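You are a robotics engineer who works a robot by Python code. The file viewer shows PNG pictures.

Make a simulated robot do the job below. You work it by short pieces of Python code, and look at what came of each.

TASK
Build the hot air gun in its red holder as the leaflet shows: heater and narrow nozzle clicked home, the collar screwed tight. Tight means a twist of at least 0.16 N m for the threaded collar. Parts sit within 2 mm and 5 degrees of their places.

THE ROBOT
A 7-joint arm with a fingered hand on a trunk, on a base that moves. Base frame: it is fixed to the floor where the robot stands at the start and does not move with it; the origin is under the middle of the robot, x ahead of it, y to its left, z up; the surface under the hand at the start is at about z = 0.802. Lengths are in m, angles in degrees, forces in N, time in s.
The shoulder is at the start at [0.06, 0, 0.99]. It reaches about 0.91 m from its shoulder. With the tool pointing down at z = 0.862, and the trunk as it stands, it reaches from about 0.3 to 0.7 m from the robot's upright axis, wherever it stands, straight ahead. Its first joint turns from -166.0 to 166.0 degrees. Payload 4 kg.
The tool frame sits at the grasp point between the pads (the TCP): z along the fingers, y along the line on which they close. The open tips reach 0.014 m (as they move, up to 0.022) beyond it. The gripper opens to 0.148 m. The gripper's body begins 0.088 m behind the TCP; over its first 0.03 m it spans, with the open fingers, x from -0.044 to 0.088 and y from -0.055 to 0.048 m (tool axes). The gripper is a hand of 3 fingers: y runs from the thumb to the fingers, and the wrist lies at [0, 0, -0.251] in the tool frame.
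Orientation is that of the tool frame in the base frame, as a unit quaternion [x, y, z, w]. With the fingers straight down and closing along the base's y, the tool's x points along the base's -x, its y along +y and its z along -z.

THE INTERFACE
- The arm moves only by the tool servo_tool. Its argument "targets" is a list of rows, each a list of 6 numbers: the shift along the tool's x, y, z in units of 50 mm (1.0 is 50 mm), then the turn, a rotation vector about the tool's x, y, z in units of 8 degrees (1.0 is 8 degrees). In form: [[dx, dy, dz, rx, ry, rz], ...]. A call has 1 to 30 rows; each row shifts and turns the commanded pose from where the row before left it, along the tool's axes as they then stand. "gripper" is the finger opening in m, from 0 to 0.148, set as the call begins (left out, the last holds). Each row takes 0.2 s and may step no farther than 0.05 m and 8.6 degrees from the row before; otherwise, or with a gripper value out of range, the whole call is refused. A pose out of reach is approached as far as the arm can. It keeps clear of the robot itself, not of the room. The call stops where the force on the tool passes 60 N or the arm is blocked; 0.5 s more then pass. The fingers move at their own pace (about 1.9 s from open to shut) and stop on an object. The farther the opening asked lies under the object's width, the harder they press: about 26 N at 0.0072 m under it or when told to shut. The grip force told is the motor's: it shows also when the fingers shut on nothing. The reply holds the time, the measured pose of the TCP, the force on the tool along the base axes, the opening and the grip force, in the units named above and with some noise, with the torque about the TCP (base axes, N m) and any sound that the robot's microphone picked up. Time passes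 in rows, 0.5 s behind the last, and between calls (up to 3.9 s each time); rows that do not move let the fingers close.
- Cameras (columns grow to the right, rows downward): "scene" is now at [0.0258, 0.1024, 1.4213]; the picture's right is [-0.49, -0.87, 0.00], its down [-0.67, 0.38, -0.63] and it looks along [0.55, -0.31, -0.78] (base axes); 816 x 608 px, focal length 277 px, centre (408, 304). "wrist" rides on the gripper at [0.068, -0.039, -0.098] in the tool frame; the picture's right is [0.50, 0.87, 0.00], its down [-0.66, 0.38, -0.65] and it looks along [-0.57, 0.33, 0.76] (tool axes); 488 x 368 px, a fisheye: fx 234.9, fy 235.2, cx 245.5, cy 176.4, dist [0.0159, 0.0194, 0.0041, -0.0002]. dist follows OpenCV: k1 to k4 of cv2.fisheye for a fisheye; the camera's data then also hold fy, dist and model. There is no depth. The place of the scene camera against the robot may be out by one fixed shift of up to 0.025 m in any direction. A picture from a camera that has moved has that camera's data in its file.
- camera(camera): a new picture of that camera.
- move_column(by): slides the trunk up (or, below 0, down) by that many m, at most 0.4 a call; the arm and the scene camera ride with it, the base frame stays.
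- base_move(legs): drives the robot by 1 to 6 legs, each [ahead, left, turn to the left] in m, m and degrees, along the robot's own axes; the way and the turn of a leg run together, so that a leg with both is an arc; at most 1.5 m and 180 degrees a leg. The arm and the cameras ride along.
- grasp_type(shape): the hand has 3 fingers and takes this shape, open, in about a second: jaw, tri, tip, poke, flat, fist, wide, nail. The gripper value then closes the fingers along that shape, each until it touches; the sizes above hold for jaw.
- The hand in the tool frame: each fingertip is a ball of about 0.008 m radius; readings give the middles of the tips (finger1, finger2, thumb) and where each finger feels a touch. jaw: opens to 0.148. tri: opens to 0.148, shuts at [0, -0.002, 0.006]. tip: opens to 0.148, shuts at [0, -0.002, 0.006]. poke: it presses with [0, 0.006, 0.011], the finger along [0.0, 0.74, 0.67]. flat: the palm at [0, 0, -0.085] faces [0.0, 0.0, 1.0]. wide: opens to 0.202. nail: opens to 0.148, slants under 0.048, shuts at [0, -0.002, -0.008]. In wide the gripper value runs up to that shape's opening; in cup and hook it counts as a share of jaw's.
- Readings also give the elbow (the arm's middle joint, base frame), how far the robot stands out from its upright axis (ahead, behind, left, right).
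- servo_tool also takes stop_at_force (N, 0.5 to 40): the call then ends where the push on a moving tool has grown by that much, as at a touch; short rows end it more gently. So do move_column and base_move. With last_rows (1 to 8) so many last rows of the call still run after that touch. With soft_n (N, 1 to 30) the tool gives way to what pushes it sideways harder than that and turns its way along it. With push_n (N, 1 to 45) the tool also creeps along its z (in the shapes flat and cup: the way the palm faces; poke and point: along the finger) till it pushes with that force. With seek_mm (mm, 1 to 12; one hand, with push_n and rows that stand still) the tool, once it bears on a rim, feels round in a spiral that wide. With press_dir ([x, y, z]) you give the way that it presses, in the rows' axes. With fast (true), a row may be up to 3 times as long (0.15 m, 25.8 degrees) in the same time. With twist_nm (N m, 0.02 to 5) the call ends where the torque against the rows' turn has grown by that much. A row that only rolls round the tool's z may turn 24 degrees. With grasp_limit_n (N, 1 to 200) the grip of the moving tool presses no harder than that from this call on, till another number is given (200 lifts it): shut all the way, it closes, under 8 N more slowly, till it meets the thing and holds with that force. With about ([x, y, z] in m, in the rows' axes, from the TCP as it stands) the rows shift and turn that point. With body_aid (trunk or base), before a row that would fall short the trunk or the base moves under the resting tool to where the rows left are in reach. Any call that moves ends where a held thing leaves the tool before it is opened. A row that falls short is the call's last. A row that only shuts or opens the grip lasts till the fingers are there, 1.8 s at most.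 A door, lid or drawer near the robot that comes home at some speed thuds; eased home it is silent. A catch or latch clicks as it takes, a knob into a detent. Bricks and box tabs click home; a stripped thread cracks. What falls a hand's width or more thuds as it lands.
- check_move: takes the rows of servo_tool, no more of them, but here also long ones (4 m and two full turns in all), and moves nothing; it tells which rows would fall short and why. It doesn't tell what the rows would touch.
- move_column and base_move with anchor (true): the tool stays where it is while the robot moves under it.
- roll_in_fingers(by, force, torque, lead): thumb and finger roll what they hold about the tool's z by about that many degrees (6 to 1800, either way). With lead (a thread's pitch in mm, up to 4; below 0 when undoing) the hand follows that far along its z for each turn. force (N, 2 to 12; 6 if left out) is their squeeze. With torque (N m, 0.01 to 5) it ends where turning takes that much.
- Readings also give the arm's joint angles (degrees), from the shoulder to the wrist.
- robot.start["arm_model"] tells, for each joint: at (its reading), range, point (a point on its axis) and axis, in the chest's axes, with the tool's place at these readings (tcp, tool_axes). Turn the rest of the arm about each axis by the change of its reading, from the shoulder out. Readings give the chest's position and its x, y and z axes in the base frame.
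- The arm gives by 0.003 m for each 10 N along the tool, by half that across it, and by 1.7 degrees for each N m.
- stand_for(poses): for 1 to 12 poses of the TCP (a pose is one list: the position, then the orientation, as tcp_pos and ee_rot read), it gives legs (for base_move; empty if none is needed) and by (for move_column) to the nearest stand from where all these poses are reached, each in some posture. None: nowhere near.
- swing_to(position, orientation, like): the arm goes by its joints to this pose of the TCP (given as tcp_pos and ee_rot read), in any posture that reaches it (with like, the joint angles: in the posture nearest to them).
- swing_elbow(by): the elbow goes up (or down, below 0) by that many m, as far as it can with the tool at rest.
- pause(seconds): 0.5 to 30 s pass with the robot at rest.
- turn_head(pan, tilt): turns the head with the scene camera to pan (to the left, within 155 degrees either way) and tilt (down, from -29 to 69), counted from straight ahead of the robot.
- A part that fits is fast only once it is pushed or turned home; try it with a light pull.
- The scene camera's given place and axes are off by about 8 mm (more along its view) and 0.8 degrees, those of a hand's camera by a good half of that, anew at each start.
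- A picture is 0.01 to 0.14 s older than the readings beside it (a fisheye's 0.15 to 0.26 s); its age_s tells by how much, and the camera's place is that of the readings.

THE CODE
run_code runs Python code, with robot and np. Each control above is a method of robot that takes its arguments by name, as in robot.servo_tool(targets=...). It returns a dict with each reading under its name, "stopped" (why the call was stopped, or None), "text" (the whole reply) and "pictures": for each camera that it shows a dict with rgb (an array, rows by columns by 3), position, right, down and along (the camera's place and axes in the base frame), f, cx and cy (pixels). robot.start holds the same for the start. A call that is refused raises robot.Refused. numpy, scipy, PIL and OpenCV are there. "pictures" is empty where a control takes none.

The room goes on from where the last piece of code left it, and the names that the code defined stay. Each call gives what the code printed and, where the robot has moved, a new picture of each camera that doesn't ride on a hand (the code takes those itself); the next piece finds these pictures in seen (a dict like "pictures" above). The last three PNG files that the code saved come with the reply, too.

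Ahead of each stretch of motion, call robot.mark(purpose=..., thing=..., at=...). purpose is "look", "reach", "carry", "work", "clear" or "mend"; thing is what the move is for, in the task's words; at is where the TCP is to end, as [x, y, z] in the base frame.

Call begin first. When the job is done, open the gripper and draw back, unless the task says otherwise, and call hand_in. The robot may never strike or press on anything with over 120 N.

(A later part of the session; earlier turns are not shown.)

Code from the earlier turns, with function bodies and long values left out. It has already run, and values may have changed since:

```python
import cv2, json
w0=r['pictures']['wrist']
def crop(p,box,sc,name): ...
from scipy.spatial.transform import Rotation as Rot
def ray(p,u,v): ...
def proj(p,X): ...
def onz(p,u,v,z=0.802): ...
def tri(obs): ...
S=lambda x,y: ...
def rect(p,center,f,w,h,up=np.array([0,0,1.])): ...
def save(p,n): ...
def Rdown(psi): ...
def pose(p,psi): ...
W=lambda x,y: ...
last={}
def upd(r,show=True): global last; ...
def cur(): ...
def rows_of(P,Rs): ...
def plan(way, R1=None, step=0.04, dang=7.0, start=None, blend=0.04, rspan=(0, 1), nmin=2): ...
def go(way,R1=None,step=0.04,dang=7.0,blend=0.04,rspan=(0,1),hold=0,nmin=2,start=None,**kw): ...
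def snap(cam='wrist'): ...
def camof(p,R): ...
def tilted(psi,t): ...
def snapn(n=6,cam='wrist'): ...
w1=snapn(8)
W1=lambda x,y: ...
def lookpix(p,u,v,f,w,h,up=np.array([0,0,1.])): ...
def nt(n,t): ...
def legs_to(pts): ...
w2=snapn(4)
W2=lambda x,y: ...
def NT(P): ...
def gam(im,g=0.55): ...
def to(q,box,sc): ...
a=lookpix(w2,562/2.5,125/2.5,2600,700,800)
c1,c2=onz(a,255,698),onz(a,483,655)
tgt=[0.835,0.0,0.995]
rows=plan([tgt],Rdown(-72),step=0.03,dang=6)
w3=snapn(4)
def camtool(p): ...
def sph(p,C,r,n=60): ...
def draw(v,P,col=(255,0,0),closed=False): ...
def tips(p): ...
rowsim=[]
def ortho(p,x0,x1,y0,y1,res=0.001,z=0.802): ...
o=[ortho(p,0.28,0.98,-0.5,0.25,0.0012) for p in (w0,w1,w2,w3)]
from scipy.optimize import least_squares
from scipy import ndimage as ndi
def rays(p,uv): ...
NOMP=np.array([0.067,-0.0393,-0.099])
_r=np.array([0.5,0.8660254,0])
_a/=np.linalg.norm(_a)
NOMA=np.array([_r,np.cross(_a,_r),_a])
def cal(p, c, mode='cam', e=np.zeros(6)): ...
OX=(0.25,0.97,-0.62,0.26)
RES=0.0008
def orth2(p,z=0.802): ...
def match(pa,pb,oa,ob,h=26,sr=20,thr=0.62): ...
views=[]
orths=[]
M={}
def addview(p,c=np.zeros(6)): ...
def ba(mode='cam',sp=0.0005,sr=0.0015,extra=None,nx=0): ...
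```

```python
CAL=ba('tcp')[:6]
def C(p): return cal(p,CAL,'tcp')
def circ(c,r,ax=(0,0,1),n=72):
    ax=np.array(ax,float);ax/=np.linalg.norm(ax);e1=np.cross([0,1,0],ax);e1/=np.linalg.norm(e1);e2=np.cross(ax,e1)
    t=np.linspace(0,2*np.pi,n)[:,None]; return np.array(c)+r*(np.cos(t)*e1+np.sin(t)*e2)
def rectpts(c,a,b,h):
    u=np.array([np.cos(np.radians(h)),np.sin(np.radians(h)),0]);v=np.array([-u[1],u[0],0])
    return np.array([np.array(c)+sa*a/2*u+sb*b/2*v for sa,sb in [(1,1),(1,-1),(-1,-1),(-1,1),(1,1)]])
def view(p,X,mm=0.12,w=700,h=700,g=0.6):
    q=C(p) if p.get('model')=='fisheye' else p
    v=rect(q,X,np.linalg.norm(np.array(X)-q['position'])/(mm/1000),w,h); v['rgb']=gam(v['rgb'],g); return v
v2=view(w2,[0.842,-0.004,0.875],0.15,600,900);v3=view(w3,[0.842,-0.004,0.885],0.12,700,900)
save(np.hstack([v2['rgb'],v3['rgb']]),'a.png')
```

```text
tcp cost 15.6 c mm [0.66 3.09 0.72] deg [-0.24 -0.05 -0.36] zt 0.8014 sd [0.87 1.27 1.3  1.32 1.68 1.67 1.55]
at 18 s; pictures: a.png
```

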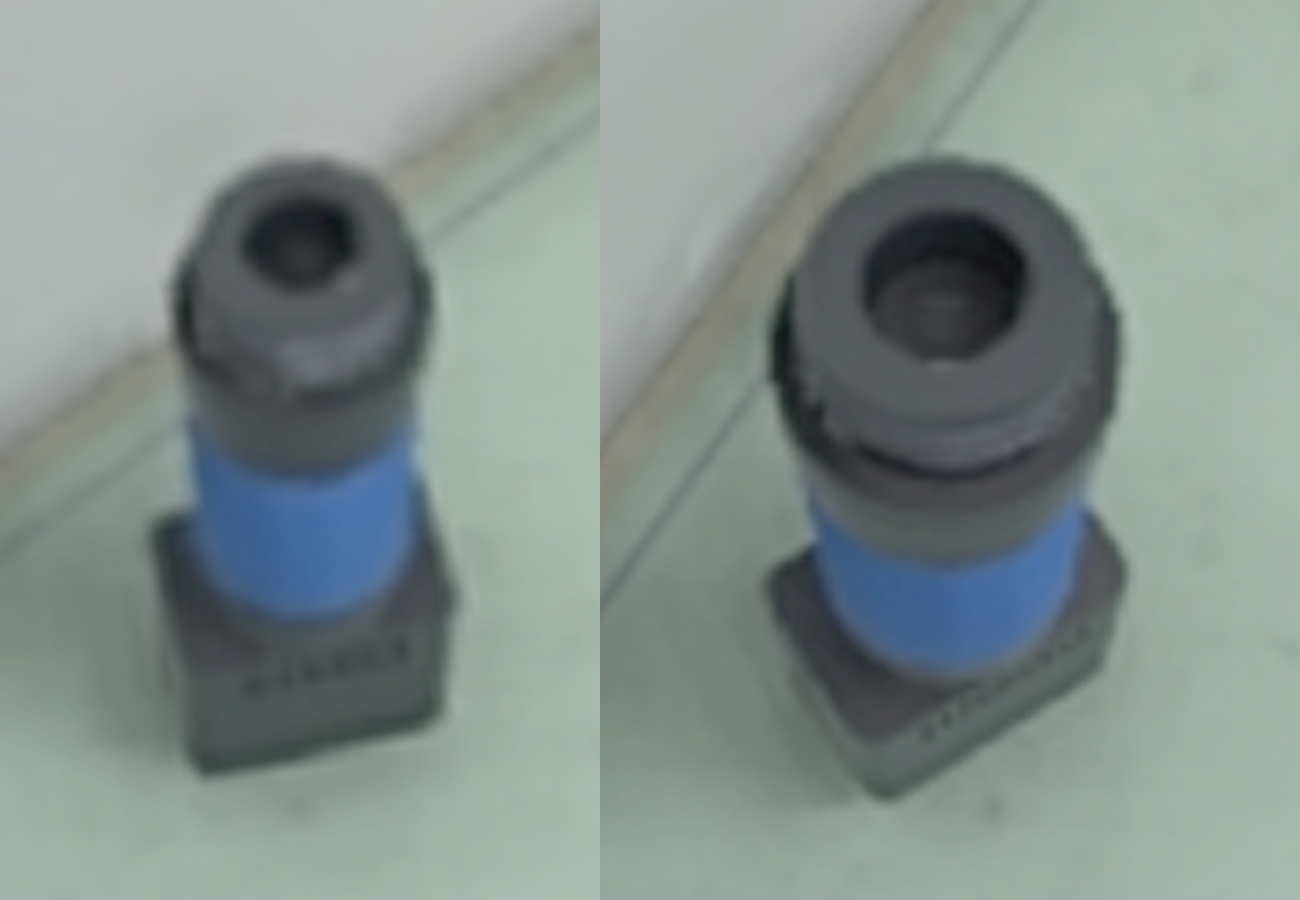

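```python
v0=view(w0,[0.842,-0.004,0.865],0.25,400,900)
print(tri([(v2,299,245),(v3,346,287)]))
def hres(x):
    cx,cy,zt,a,b,h,zf=x; r=[]
    r+=list(proj(v2,[cx,cy,zt])-[299,245])+list((proj(v3,[cx,cy,zt])-[346,287])*1.5)
    B=rectpts([cx,cy,0.802],a,b,h);T=rectpts([cx,cy,zf],a,b,h)
    # u along heading h (50 deg), v toward 140 deg
    r+=list(proj(v2,B[0])-[195,778])+list(proj(v2,B[3])-[445,722])+list(proj(v2,T[1])-[148,523])+list(proj(v2,T[3])-[460,597])
    r+=list(proj(v3,B[0])-[285,807])+list(proj(v3,B[3])-[505,665])+list(proj(v3,T[1])-[162,578])+list(proj(v3,T[3])-[532,565])
    return r
s=least_squares(hres,[0.842,-0.004,0.925,0.042,0.03,50,0.842],x_scale=[.001]*5+[1,.001]);print(s.x,np.round(s.fun))
cx,cy,zt,a,b,h,zf=s.x
for v in(v2,v3,v0):
    for z in(0.802,zf): draw(v,rectpts([cx,cy,z],a,b,h))
    for z,r in[(zt,0.0075),(zt,0.014),(zt-0.012,0.017),(0.89,0.0165),(0.848,0.0165)]: draw(v,circ([cx,cy,z],r),(255,255,0))
save(np.hstack([v2['rgb'],v3['rgb'],v0['rgb']]),'a.png')
```

```text
(array([ 0.8421, -0.0035,  0.9309]), [0.0003, 0.0003])
[ 0.8405 -0.0004  0.9372  0.0432  0.0277 54.2461  0.847 ] [ -7.  -3.   9.   2.  -1.   1.  -7.  -9.  -9.  -7. -10.   1.   0.  -1.
   6.  -9.   3.   1.   5.   7.]
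at 18 s; pictures: a.png
```

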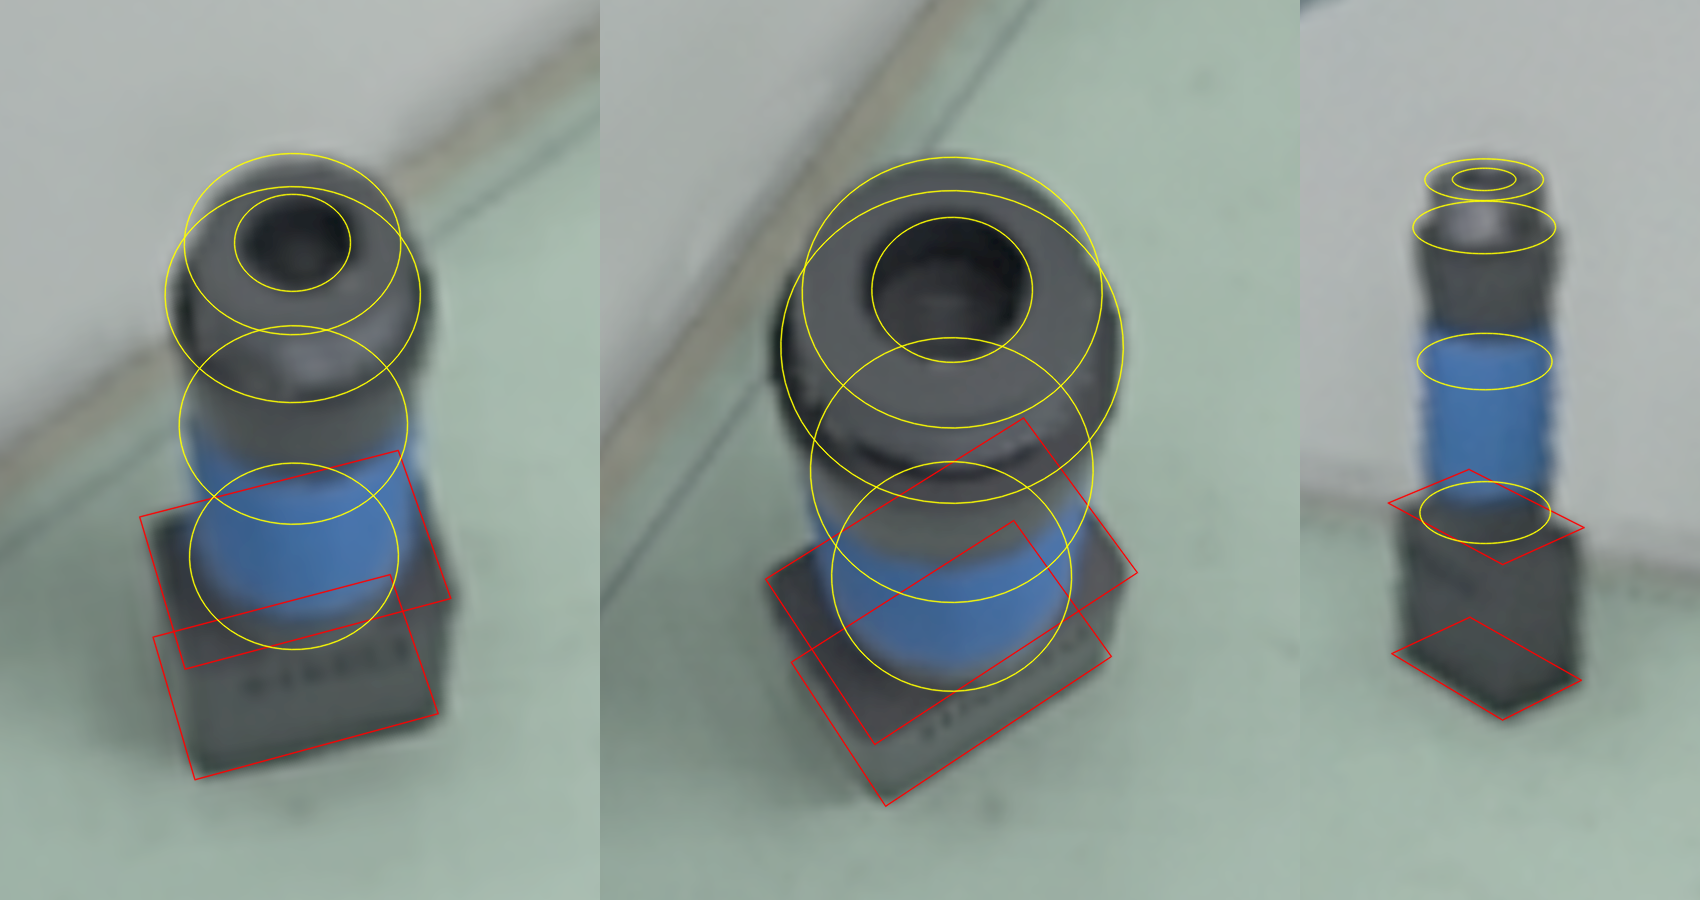

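```python
H0=np.array([0.8402,-0.0005])
go([[*H0,0.96],[*H0,0.889]],Rdown(-72),step=0.02,gripper=0.056,blend=0.02)
w4=snapn(3)
v=view(w4,[*H0,0.885],0.12,900,900)
for z,r in[(0.9365,0.014),(0.9245,0.0175),(0.9,0.0165),(0.855,0.0165)]: draw(v,circ([*H0,z],r),(255,255,0))
for z in(0.802,0.847): draw(v,rectpts([*H0,z],0.043,0.028,53))
for T in tips(w4): draw(v,sph(v,T,0.008),(0,255,0))
save(v,'a.png');crop(w4,(0,0,488,368),2,'b.png')
```

```text
t 19.9 tcp [0.8401, -0.001, 0.889] z [ 0.0059  0.0022 -1.    ] psi -72.2 F [-0.2, -0.1, -0.1] M [0.0, -0.01, -0.01] open 0.0551 ff 0.0 STOP None
    fingertips: [[0.031, 0.0178, 0.0064], [-0.0305, 0.0174, 0.0064], [-0.0002, -0.036, 0.0058]] | joint angles: [13.6, 59.7, -46.4, 69.6, 43.0, 67.6, -70.6] | joints allow a turn about the tool's z of: [250.0, -150.0] | robot x, y, heading: [0.4882, 0.5192, -21.7]
at 20 s; pictures: scene, a.png, b.png
```

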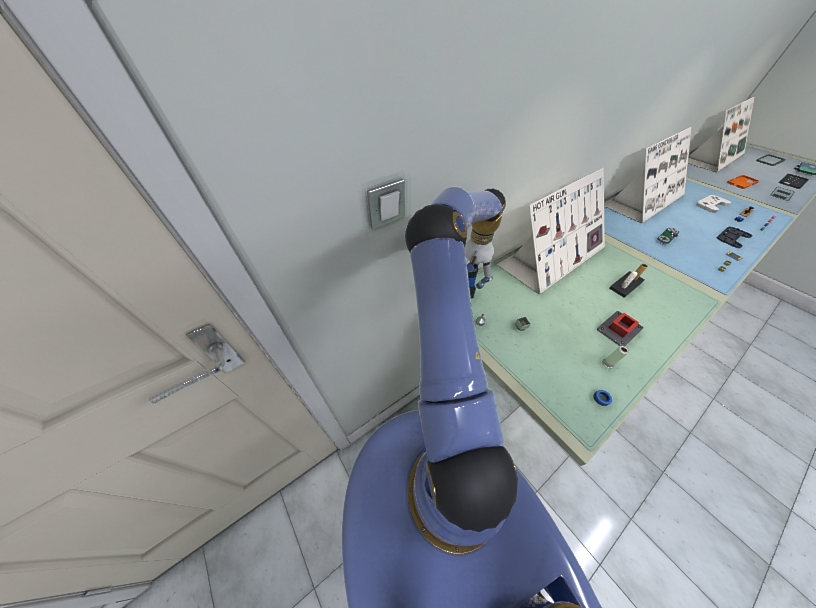

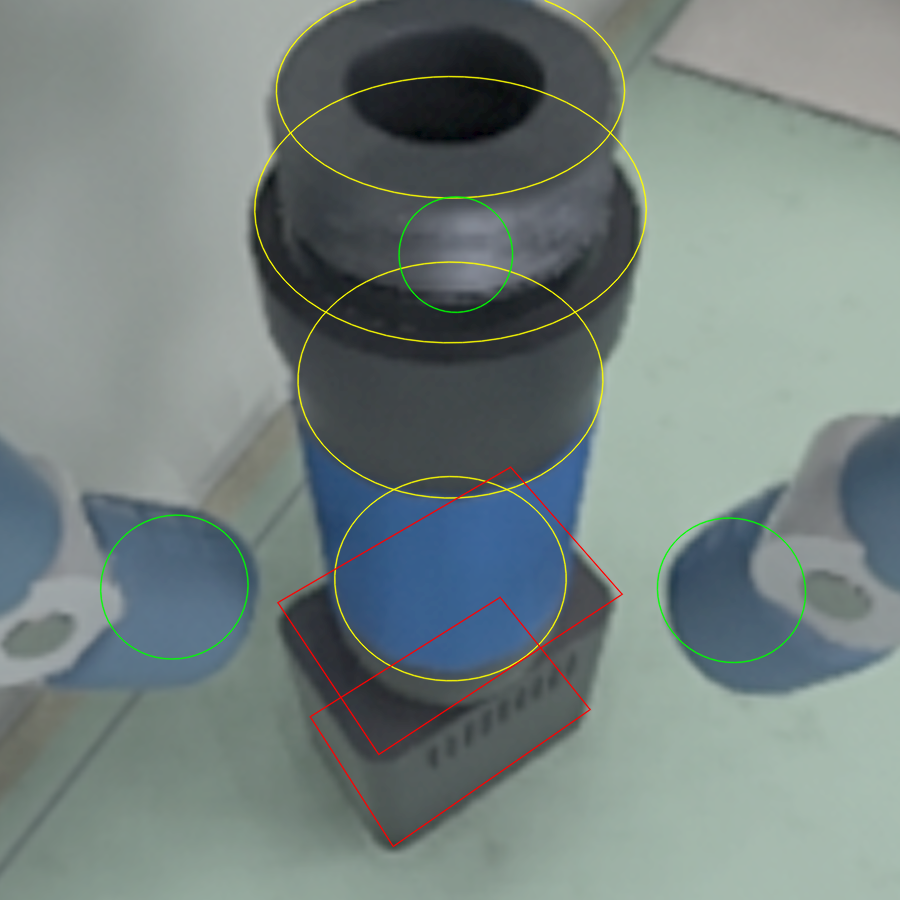

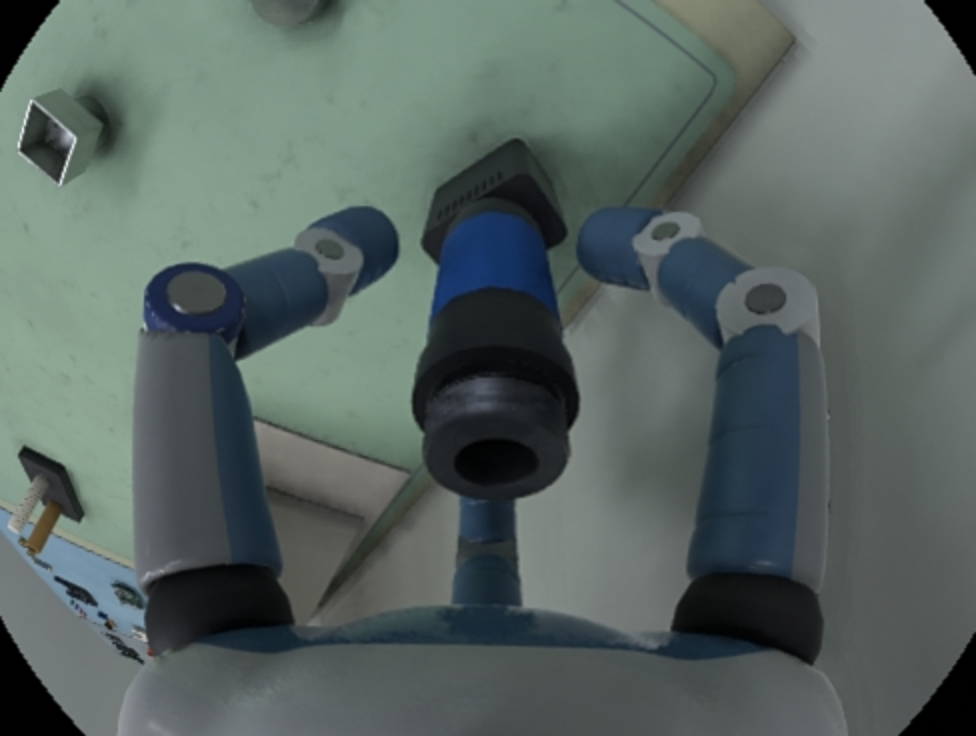

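```python
upd(robot.servo_tool(targets=[[0]*6]*3,gripper=0.02))
w5=snapn(3)
v=view(w5,[*H0,0.885],0.12,900,900)
for z,r in[(0.9365,0.014),(0.9245,0.0175),(0.9,0.0165),(0.855,0.0165)]: draw(v,circ([*H0,z],r),(255,255,0))
for z in(0.802,0.847): draw(v,rectpts([*H0,z],0.043,0.028,53))
for T in tips(w5): draw(v,sph(v,T,0.008),(0,255,0))
save(v,'a.png')
```

```text
t 21.2 tcp [0.8403, -0.001, 0.8886] z [ 0.0059  0.0022 -1.    ] psi -72.2 F [0.1, 0.8, -0.9] M [-0.01, -0.01, 0.01] open 0.0339 ff 17.9 STOP None
    mean force: [0.1, 0.01, 0.16] | fingertips: [[0.0188, 0.0112, 0.005], [-0.0181, 0.0107, 0.0036], [0.0004, -0.0217, 0.004]] | touch: [[0.0156, 0.0077, 0.0054], [-0.0135, 0.0094, 0.0043], [-0.0015, -0.0165, 0.0045]] | joint angles: [13.6, 59.7, -46.4, 69.6, 43.0, 67.5, -70.6] | joints allow a turn about the tool's z of: [250.0, -150.0] | robot x, y, heading: [0.4882, 0.5192, -21.7]
at 21 s; pictures: scene, a.png
```

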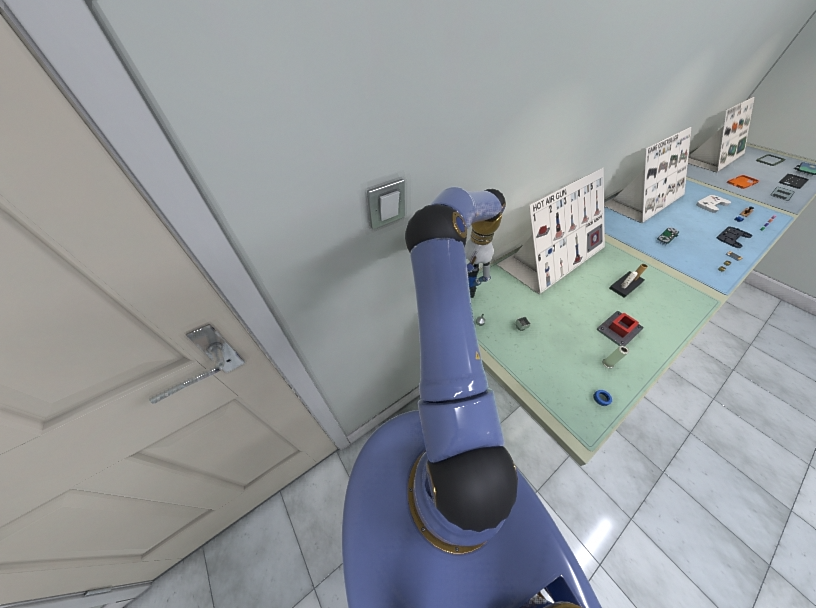

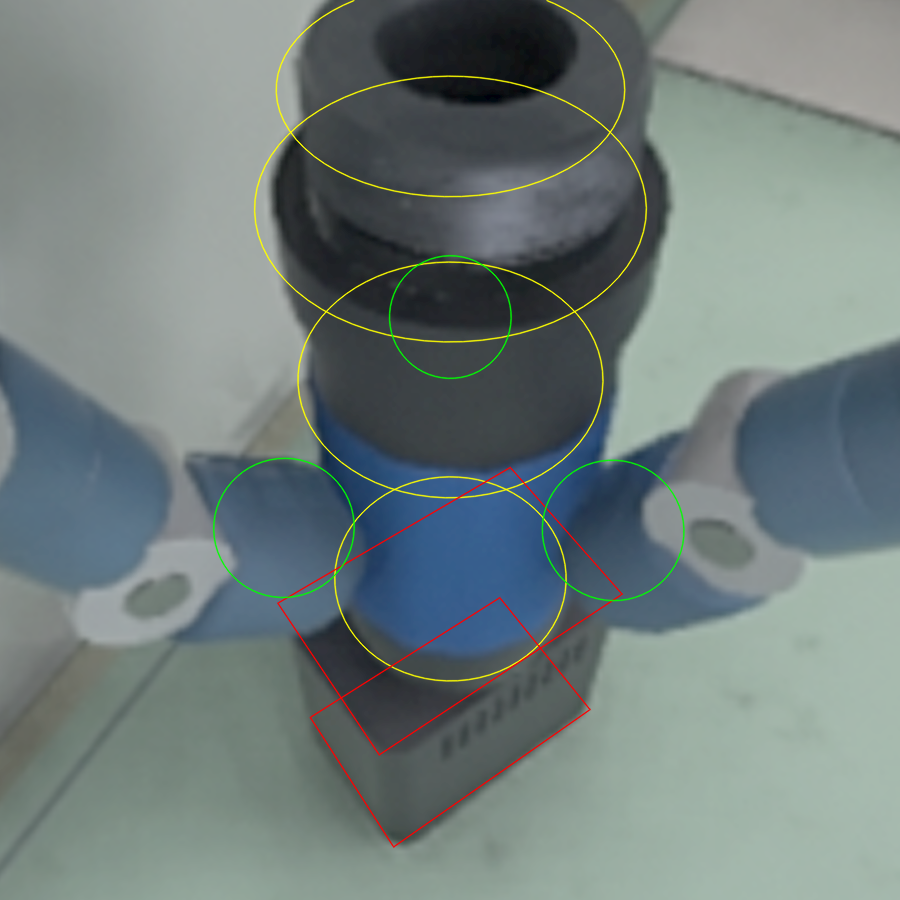

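```python
bx,by,bh=last['robot x, y, heading']
rel=Rot.from_euler('z',5,degrees=True).apply([0.411-0.005,-0.21+0.005,0])
tgt=np.array([bx,by,1.0])+Rot.from_euler('z',bh,degrees=True).apply(rel); print(tgt,NT(tgt))
robot.mark(purpose='carry',thing='handle to the red holder',at=[0.411,-0.21,0.895])
go([[0.838,0.0,0.95],[0.815,0.05,1.0],tgt],Rdown(-47+5+bh),step=0.03,blend=0.04,rspan=(0.3,1))
w6=snapn(3)
crop(w6,(0,0,488,368),2,'b.png')
```

```text
[0.8182 0.2062 1.    ] [0.7574 0.3718 1.    ]
t 24.0 tcp [0.8184, 0.2074, 1.0015] z [-0.0056  0.003  -1.    ] psi -63.7 F [-0.1, -0.1, -1.4] M [-0.02, 0.03, -0.04] open 0.0339 ff 26.0 STOP None
    fingertips: [[0.0188, 0.0112, 0.005], [-0.0181, 0.0107, 0.0036], [-0.0012, -0.0213, 0.0043]] | touch: [[0.0152, 0.0079, 0.0044], [-0.014, 0.0087, 0.0033], [-0.0011, -0.0157, 0.0038]] | joint angles: [-25.5, 25.1, -62.1, 111.0, 25.5, 59.6, -65.8] | joints allow a turn about the tool's z of: [270.0, -120.0] | robot x, y, heading: [0.4882, 0.5191, -21.7]
at 24 s; pictures: scene, b.png
```

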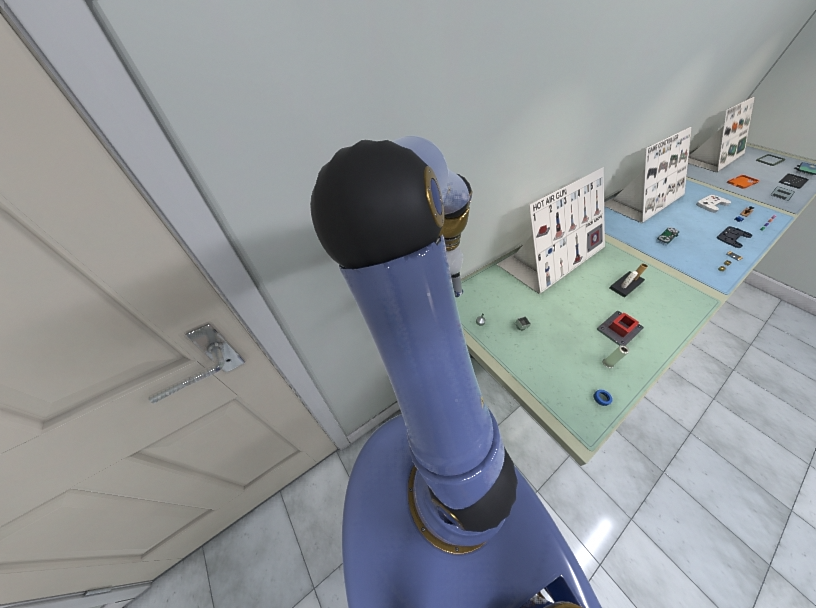

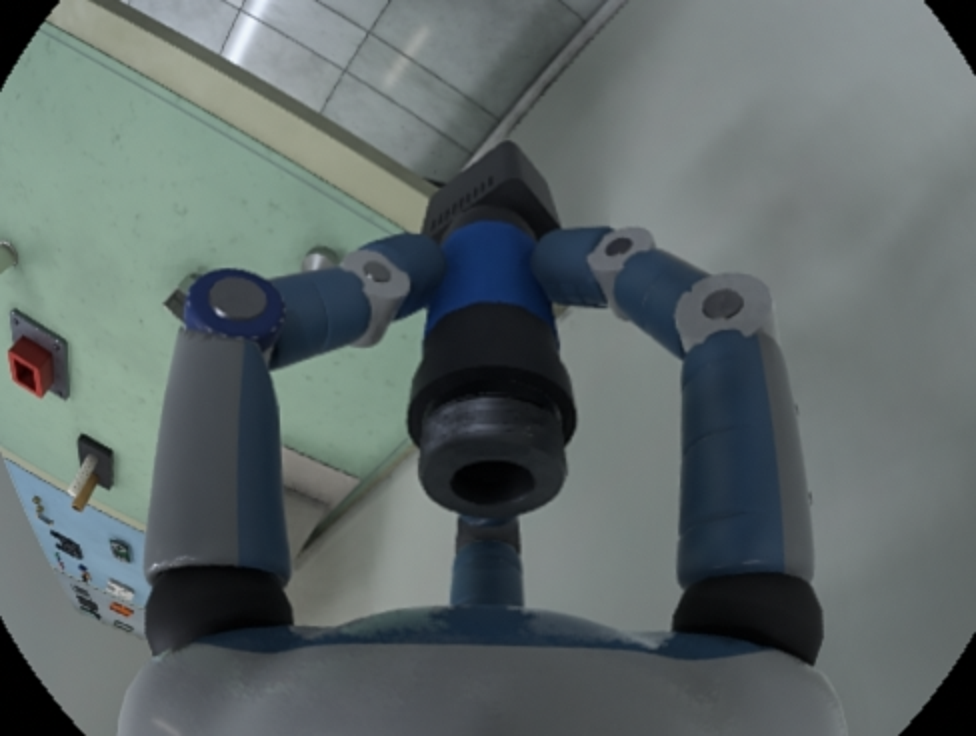

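```python
L=legs_to([(*nt(-0.025,0.53),-12),(0.0,0.0,-5)]); print(L)
upd(robot.base_move(legs=L))
w7=snapn(4); s4=snapn(2,'scene')
crop(w7,(0,0,488,368),2,'b.png')
addview(w4,CAL);addview(w6,CAL);addview(w7,CAL)
for mode in('cam','tcp'):
    x=ba(mode); print((x[7:].reshape(-1,6)*1e3).round(1))
```

```text
[[-0.38695260899650014, -0.11247219382310093, 9.7], [-0.007406961724717913, -0.530867756170765, 7.0]]
t 29.9 tcp [0.4127, -0.2043, 1.0008] z [-0.0072  0.0006 -1.    ] psi -46.9 F [-0.9, 0.1, -1.6] M [0.0, 0.03, -0.03] open 0.0337 ff 26.0 STOP None
    fingertips: [[0.0188, 0.0112, 0.005], [-0.0187, 0.0113, 0.0041], [-0.0012, -0.0213, 0.0043]] | touch: [[0.0159, 0.0076, 0.0049], [-0.0145, 0.0085, 0.0045], [-0.0009, -0.017, 0.0041]] | joint angles: [-25.4, 25.2, -62.0, 110.8, 25.6, 59.8, -65.9] | robot x, y, heading: [-0.0003, 0.0032, -4.8]
4 {(0, 4): 20, (1, 4): 40, (2, 4): 12, (3, 4): 39}
5 {(0, 5): 62, (1, 5): 28, (2, 5): 16, (3, 5): 34, (4, 5): 11}
6 {(0, 6): 74, (1, 6): 46, (2, 6): 21, (3, 6): 63, (4, 6): 22, (5, 6): 49}
cam cost 94.6 c mm [ 3.03  4.41 -1.61] deg [-0.34 -0.16 -0.26] zt 0.8020 sd [0.57 1.   1.08 0.76 0.99 1.05 1.36]
[[ 0.1  0.3  0.6 -0.1  0.2  2.1]
 [-0.2 -0.3 -1.1 -1.   2.3 -1.2]
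 [ 0.6  0.5  0.1  1.4 -1.6  2.4]
 [ 0.4  0.9 -0.8  2.3 -0.5 -0.5]
 [ 0.  -0.4  0.5  1.3  0.8  1.3]
 [-0.7 -1.   1.  -5.1 -2.  -4.4]
 [-0.2 -0.1 -0.2 -1.   0.9  0.4]]
tcp cost 89.7 c mm [ 1.63  3.63 -1.35] deg [-0.36 -0.04 -0.34] zt 0.8021 sd [0.57 1.   1.08 0.76 1.   1.05 1.36]
[[ 0.1 -0.   0.  -1.3  0.5  2.5]
 [-0.2 -0.2 -0.5  0.1  0.5 -1.2]
 [ 0.5  0.7  0.4  1.  -0.9  2.5]
 [-0.1  0.4  0.   1.8  0.7 -1.4]
 [ 0.3  0.   0.7  1.1  1.5  1.5]
 [-0.3 -1.1 -0.5 -3.8 -3.5 -4.8]
 [-0.3  0.1 -0.2 -1.   0.7  1.5]]
at 30 s; pictures: scene, b.png
```

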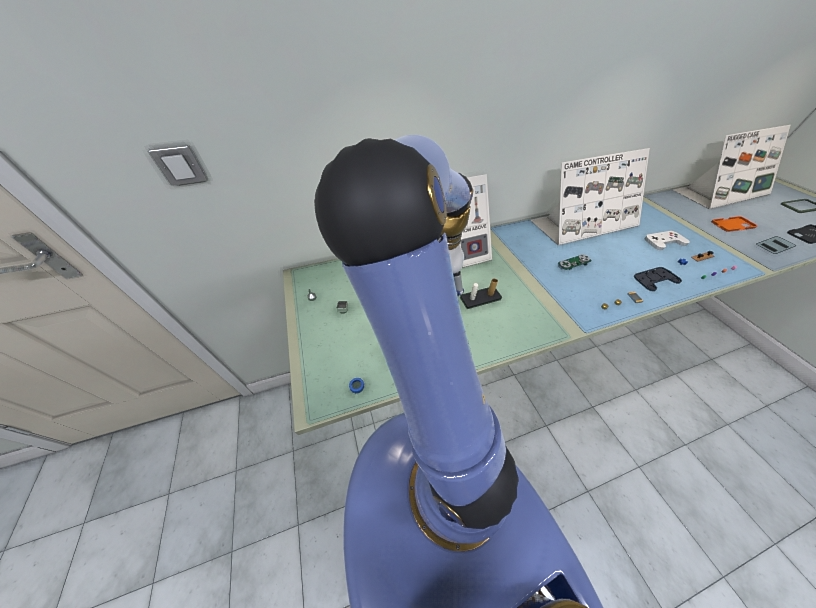

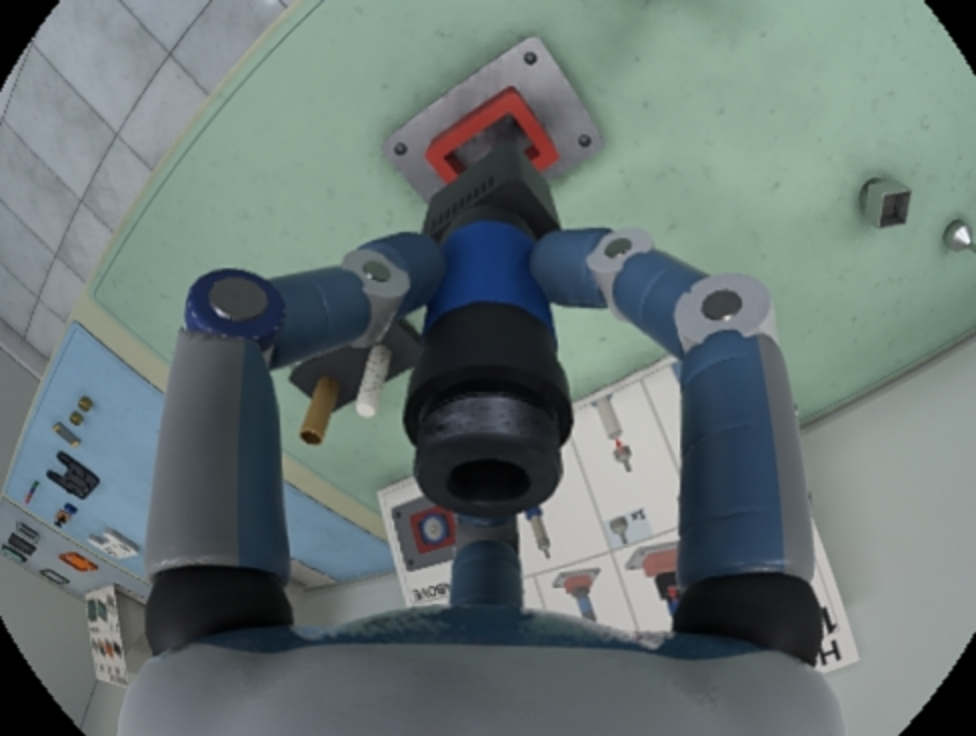

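```python
x=ba('tcp',sp=0.0007,sr=0.003); CAL=x[:6]
va=view(w0,[0.411,-0.21,0.82],0.17,800,800,0.8); vb=view(w7,[0.411,-0.21,0.82],0.17,800,800,0.7)
save(np.hstack([va['rgb'],vb['rgb']]),'a.png')
def toolview(p,X,mm=0.12,w=700,h=900,g=0.55):
    # picture with the camera given in the tool frame
    A=NOMA;o=NOMP+CAL[:3]@A;A=Rot.from_rotvec(CAL[3:6]).as_matrix().T@A
    q=dict(p,position=o,right=A[0],down=A[1],along=A[2])
    v=rect(q,X,np.linalg.norm(np.array(X)-o)/(mm/1000),w,h,up=np.array([0,0,-1.])); v['rgb']=gam(v['rgb'],g); return v
t4=toolview(w4,[0,0,-0.003],0.115,600,1050);t7=toolview(w7,[0,0,-0.003],0.115,600,1050)
save(np.hstack([t4['rgb'],t7['rgb']]),'b.png')
```

```text
tcp cost 70.6 c mm [ 1.51  3.54 -1.29] deg [-0.34 -0.02 -0.35] zt 0.8021 sd [0.75 1.16 1.28 1.25 1.56 1.63 1.53]
at 30 s; pictures: a.png, b.png
```

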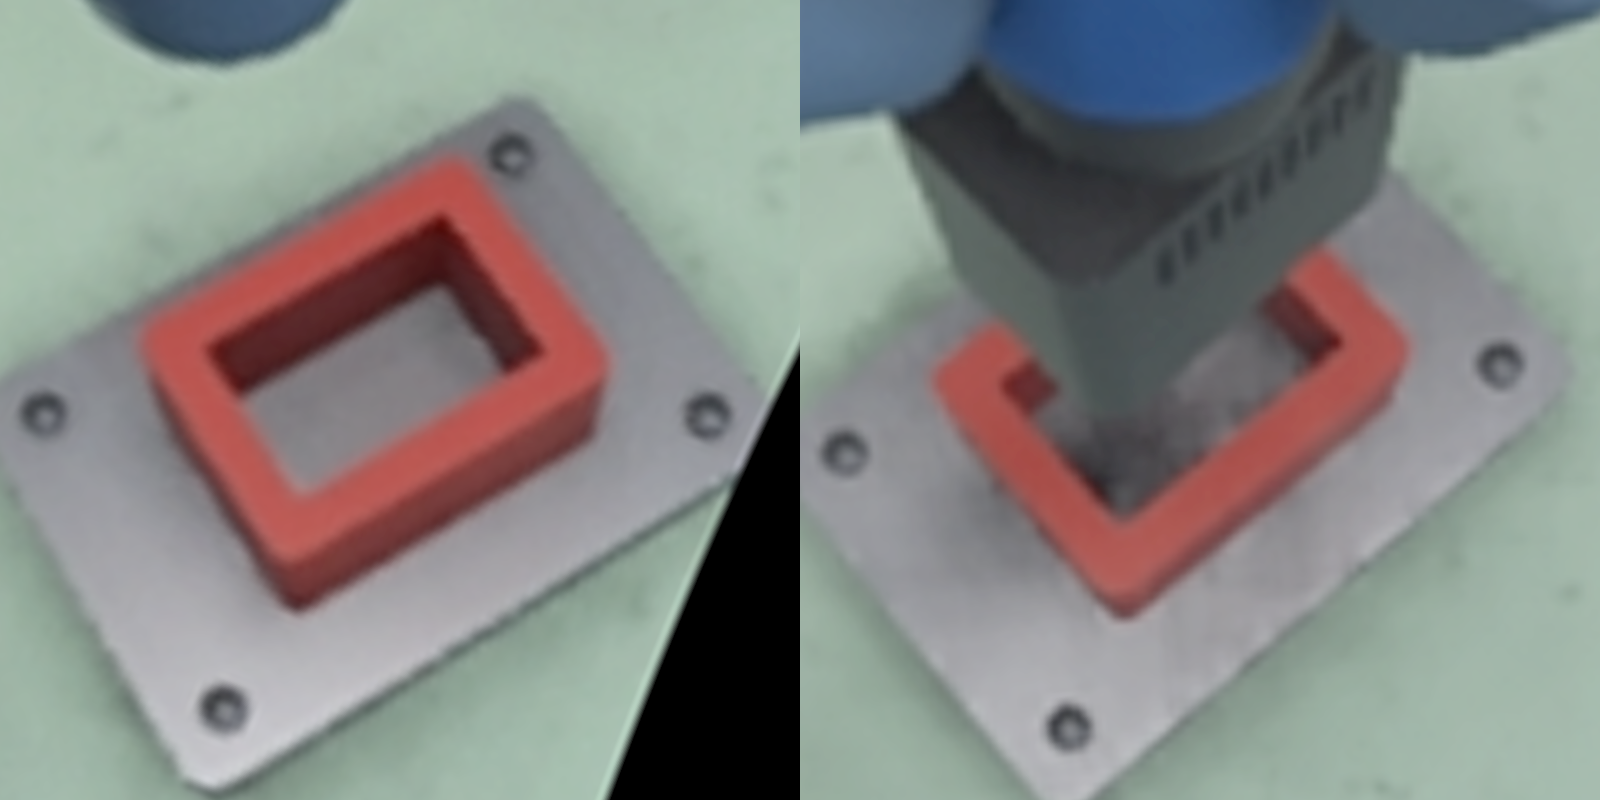

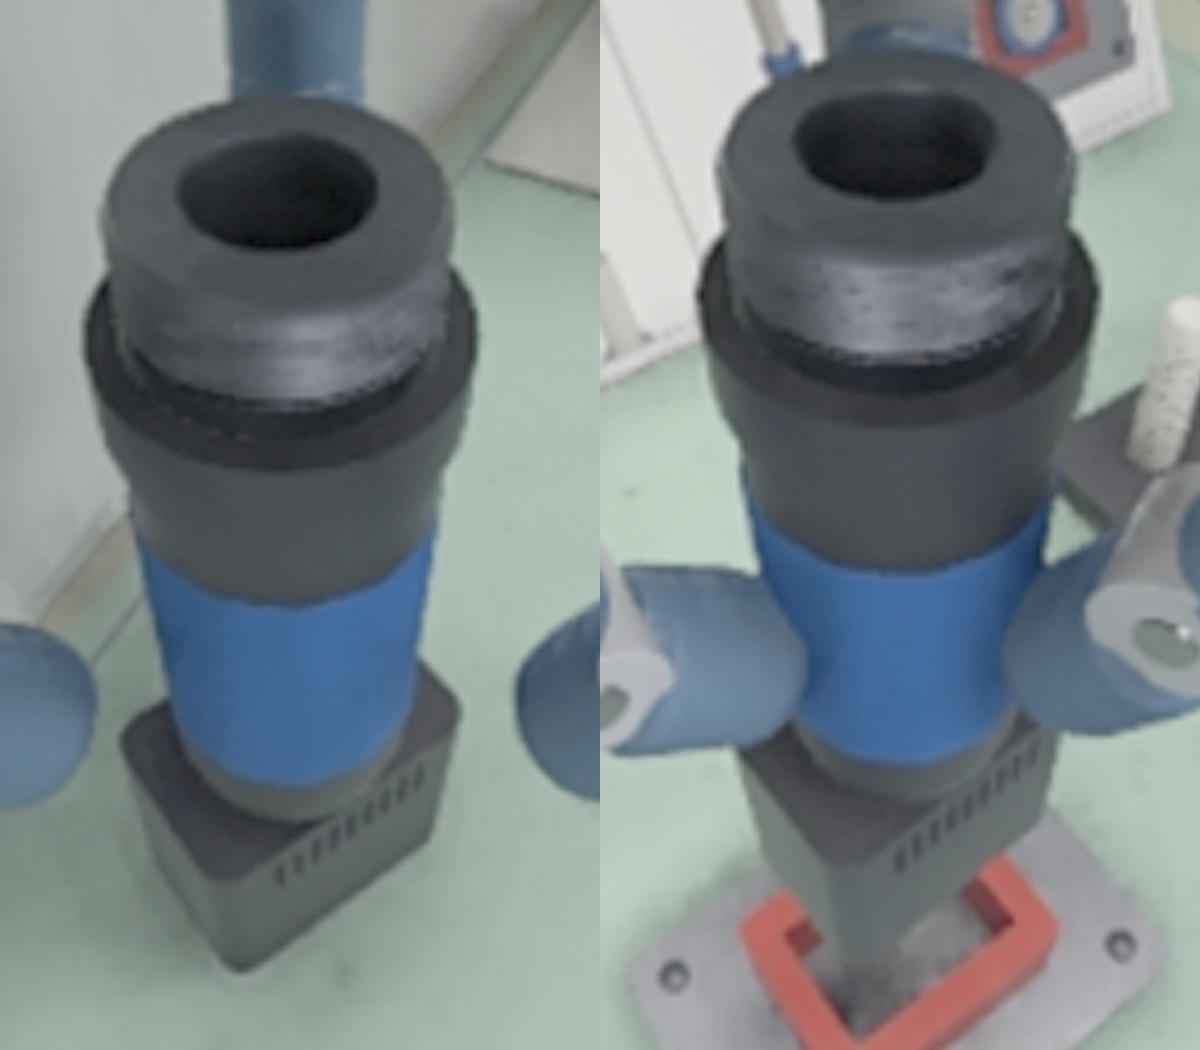

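```python
def pres(x):
    cx,cy,h,a,b,zt,sa,sb,zs,zf=x
    T=rectpts([cx,cy,zt],a,b,h);Sx=rectpts([cx,cy,zs],sa,sb,h);F=rectpts([cx,cy,zf],a,b,h)
    # h=78: u to the left, v toward the robot. 0: left-near,1: left-far,2: right-far,3: right-near
    r=[proj(va,T[[1,2,3,0]])-[[205,350],[447,212],[548,350],[300,497]],proj(va,Sx[[1,2,3,0]])-[[44,414],[511,155],[708,416],[223,708]],[proj(va,F[2])-[445,281]],
       proj(vb,T[[1,0,3]])-[[200,381],[322,521],[543,342]],proj(vb,Sx[[1,0,3]])-[[45,452],[269,728],[700,365]]]
    return np.concatenate(r).ravel()
s=least_squares(pres,[0.411,-0.21,78,0.045,0.031,0.835,0.097,0.06,0.808,0.808],x_scale=[.001,.001,1]+[.001]*7);print(s.x,np.round(s.fun)); PK=s.x.copy()
def efit(model,x0,free,rng=(14,8,5,4),prior=None,sig=3.0,show=True):
    x=np.array(x0,float);free=np.array(free)
    sm={}
    for R in rng:
        obs=[]
        for v,P in model(x):
            q=proj(v,P);t=np.gradient(q,axis=0);t/=np.linalg.norm(t,axis=1,keepdims=True)+1e-12;n=np.stack([-t[:,1],t[:,0]],1)
            if id(v) not in sm: sm[id(v)]=cv2.GaussianBlur(v['rgb'].astype(np.float32),(0,0),sig)
            d=np.arange(-R-1,R+1.01,0.5);S_=(q[:,None]+n[:,None]*d[None,:,None]).astype(np.float32)
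            I=cv2.remap(sm[id(v)],S_[...,0],S_[...,1],cv2.INTER_LINEAR,borderMode=cv2.BORDER_REPLICATE)
            G=np.linalg.norm(I[:,4:]-I[:,:-4],axis=2);k=G.argmax(1);g=G.max(1)
            w=np.clip(g/6,0,1)*((k>0)&(k<G.shape[1]-1))
            obs.append((q+n*d[2:-2][k][:,None],n,w))
        def res(y):
            xx=x.copy();xx[free]=y
            r=np.concatenate([((proj(v,P)-e)*n).sum(1)*w for (v,P),(e,n,w) in zip(model(xx),obs)])/2
            r=np.sign(r)*np.sqrt(2*(np.sqrt(1+r*r)-1))*0.5
            return np.r_[r,prior(xx)] if prior else r
        s=least_squares(res,x[free],x_scale='jac',diff_step=None);x[free]=s.x
    efit.sd=np.sqrt(np.diag(np.linalg.pinv(s.jac.T@s.jac))); efit.rms=np.sqrt(np.mean(s.fun**2))*4
    return x
def overlay(model,x,name,vs):
    cp={id(v):dict(v,rgb=v['rgb'].copy()) for v in vs}
    for v,P in model(x):
        if id(v) in cp: draw(cp[id(v)],P,(255,255,0))
    h=max(v['rgb'].shape[0] for v in vs)
    save(np.hstack([np.pad(cp[id(v)]['rgb'],((0,h-v['rgb'].shape[0]),(0,0),(0,0))) for v in vs]),name)
def arc(v,o,R,z,r,a0,a1,n=None):
    # arc on a part with origin o, rotation R (z up its axis); angle 0 faces the camera, + to the picture's right
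    c=R.inv().apply(v['position']-o);b=np.arctan2(c[1],c[0]);n=n or max(4,int(abs(a1-a0)/8))
    t=b+np.radians(np.linspace(a0,a1,n));return (v,o+R.apply(np.stack([r*np.cos(t),r*np.sin(t),np.full(n,z)],1)))
def side(v,o,R,z0,z1,r,sgn,n=10):
    c=R.inv().apply(v['position']-o);b=np.arctan2(c[1],c[0])+sgn*np.arccos(r/np.hypot(c[0],c[1]))
    return (v,o+R.apply(np.stack([np.full(n,r*np.cos(b)),np.full(n,r*np.sin(b)),np.linspace(z0,z1,n)],1)))
def seg(v,o,R,A,B,n=12): return (v,o+R.apply(np.linspace(A,B,n)))
def hmodel(v,o,R,sh,held=False):
    L,rh,rt,zs,rs,zb1,zb0,rb,a,b,zf=sh;m=0.004
    o_=[arc(v,o,R,L,rh,-180,172),arc(v,o,R,zs,rs,-95,95),arc(v,o,R,zb1,rb,-60,60),arc(v,o,R,zb0,rb,-45,45),
        seg(v,o,R,[-a/2+m,b/2,0],[a/2-m,b/2,0]),seg(v,o,R,[a/2,-b/2+m,0],[a/2,b/2-m,0]),seg(v,o,R,[a/2,-b/2+m,zf],[a/2,b/2-m,zf])]
    o_+=[arc(v,o,R,L,rt,100,150),arc(v,o,R,L,rt,-150,-100),side(v,o,R,zb1-.01,zb1,rb,1),side(v,o,R,zb1-.01,zb1,rb,-1)]
    if not held: o_+=[side(v,o,R,zb0+.005,zb1-.01,rb,1),side(v,o,R,zb0+.005,zb1-.01,rb,-1),seg(v,o,R,[a/2-m,-b/2,zf],[a/2-.009,-b/2,zf],5),seg(v,o,R,[-a/2,b/2-m,zf],[-a/2,b/2-.012,zf],6)]
    return o_
u4=view(w4,[*H0,0.892],0.115,600,1050,0.55);u3=view(w3,[*H0,0.885],0.115,600,900,0.55)
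def m_up(x):
    R=Rot.from_euler('z',x[2],degrees=True)
    return hmodel(u4,np.array([x[0],x[1],0.802]),R,x[5:])+hmodel(u3,np.array([x[0]+x[3],x[1]+x[4],0.802]),R,x[5:])
x0=[0.8402,0,53,0,0,0.135,0.0077,0.0138,0.121,0.0177,0.098,0.057,0.0165,0.043,0.029,0.045]
xs=efit(m_up,x0,range(16),rng=(20,14,8,5,5),prior=lambda x:x[3:5]/0.0007);print(xs,efit.rms,efit.sd)
overlay(m_up,xs,'a.png',[u4,u3]); SH=xs[5:]
```

```text
[ 0.4163 -0.2094 78.4007  0.0474  0.0306  0.833   0.0996  0.0631  0.8051
  0.8074] [-1. -2. -1.  1. -1.  1.  0. -2.  1.  1.  2. -1.  2.  0.  1.  1. -2. -0.
  0.  2. -2.  3.  0. -1.  1. -2.  0. -2. -0. -1.]
[ 0.8411  0.001  53.4467  0.0008 -0.0008  0.1365  0.0079  0.0136  0.1223
  0.0178  0.1011  0.0596  0.0167  0.0458  0.0299  0.043 ] 1.3380673007786366 [0.0001 0.0003 0.4564 0.0001 0.0002 0.0002 0.0001 0.0001 0.0003 0.0001
 0.0004 0.0007 0.0001 0.0003 0.0004 0.0008]
at 30 s; pictures: a.png
```

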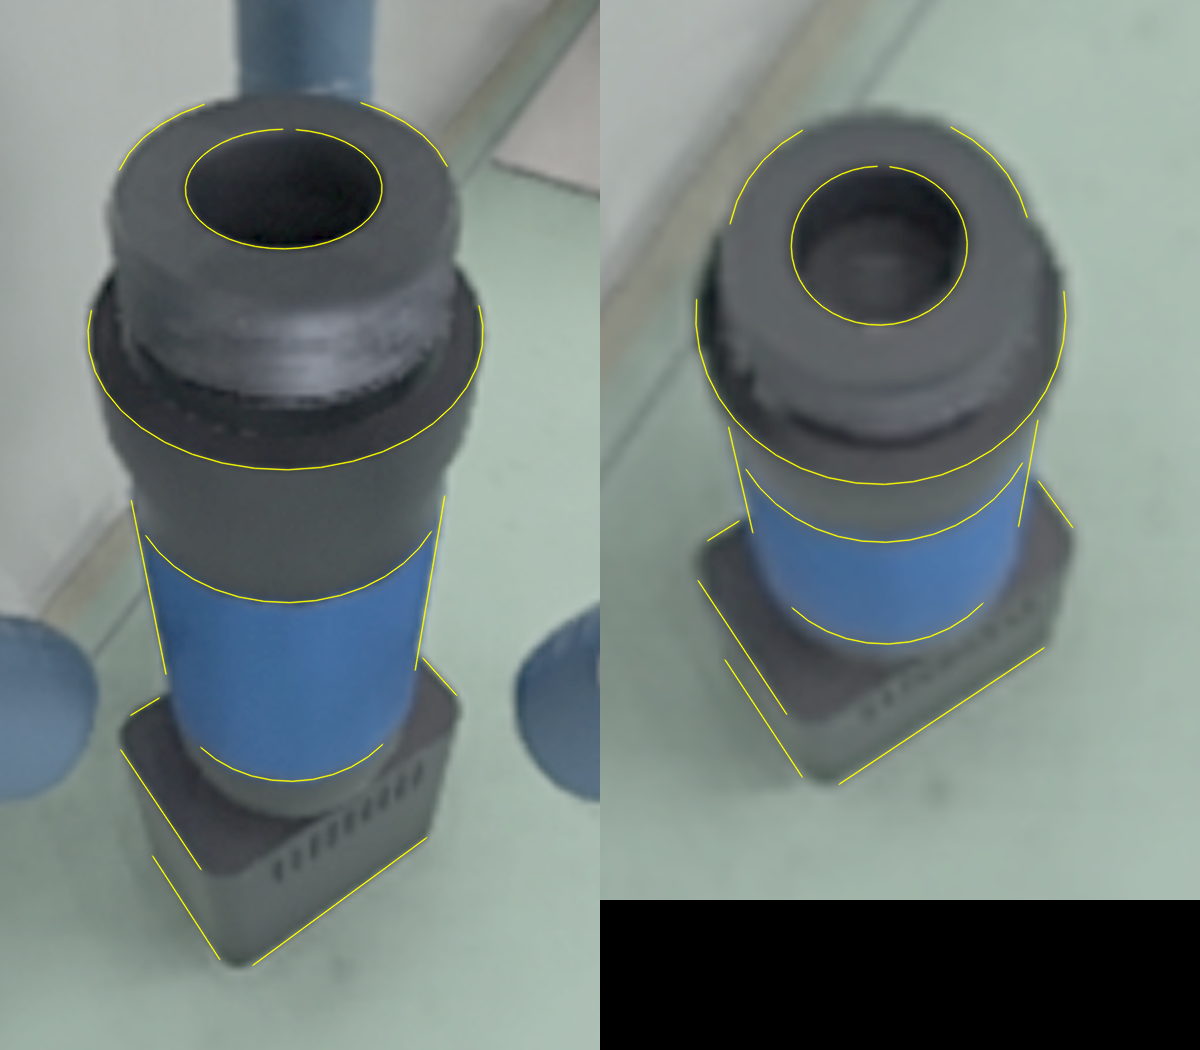

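```python
def hpose(x):  # x: point on axis at 0.081 above the foot's bottom, tilt x, tilt y (deg), heading
    R=Rot.from_rotvec([x[3],x[4],0],degrees=True)*Rot.from_euler('z',x[5],degrees=True)
    return np.array(x[:3])-R.apply([0,0,0.081]),R
def fit_handle(p,x0,name,extra=None):
    T=np.array(p['tcp_pos'])
    u=view(p,T+[0,0,0.004],0.115,700,1100,0.55)
    m=lambda x:hmodel(u,*hpose(x),SH,True)
    x=efit(m,x0,range(6),rng=(24,14,8,5,5),prior=lambda x:[(x[2]-(T[2]-0.0057))/0.0015])
    overlay(m,x,name,[u]);o,R=hpose(x)
    print('fit',x,'rms %.2f'%efit.rms,'sd',efit.sd,'foot',o,'foot-tcp',o-T,'grip-tcp',x[:3]-T)
    return x
T=np.array(w7['tcp_pos'])
xh=fit_handle(w7,[T[0]+.001,T[1]-.001,T[2]-0.0057,1,1,78.5],'a.png')
T=np.array(w6['tcp_pos'])
xh6=fit_handle(w6,[T[0]+.001,T[1]-.001,T[2]-0.0057,1,1,62],'b.png')
print(tips(w7).mean(0)-w7['tcp_pos'])
```

```text
fit [ 0.4125 -0.2042  0.998   0.022   1.0192 81.7789] rms 1.35 sd [0.0001 0.0001 0.0002 0.1046 0.1127 0.8867] foot [ 0.4111 -0.2042  0.917 ] foot-tcp [-0.0016  0.0001 -0.0838] grip-tcp [-0.0002  0.0001 -0.0028]
fit [ 0.8186  0.2077  0.9988  0.2325  1.4655 65.1954] rms 1.24 sd [0.0001 0.0001 0.0002 0.1035 0.095  0.7641] foot [0.8165 0.208  0.9179] foot-tcp [-0.0019  0.0006 -0.0836] grip-tcp [ 0.0002  0.0003 -0.0027]
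[ 0.0004 -0.0003 -0.0045]
at 30 s; pictures: a.png, b.png
```

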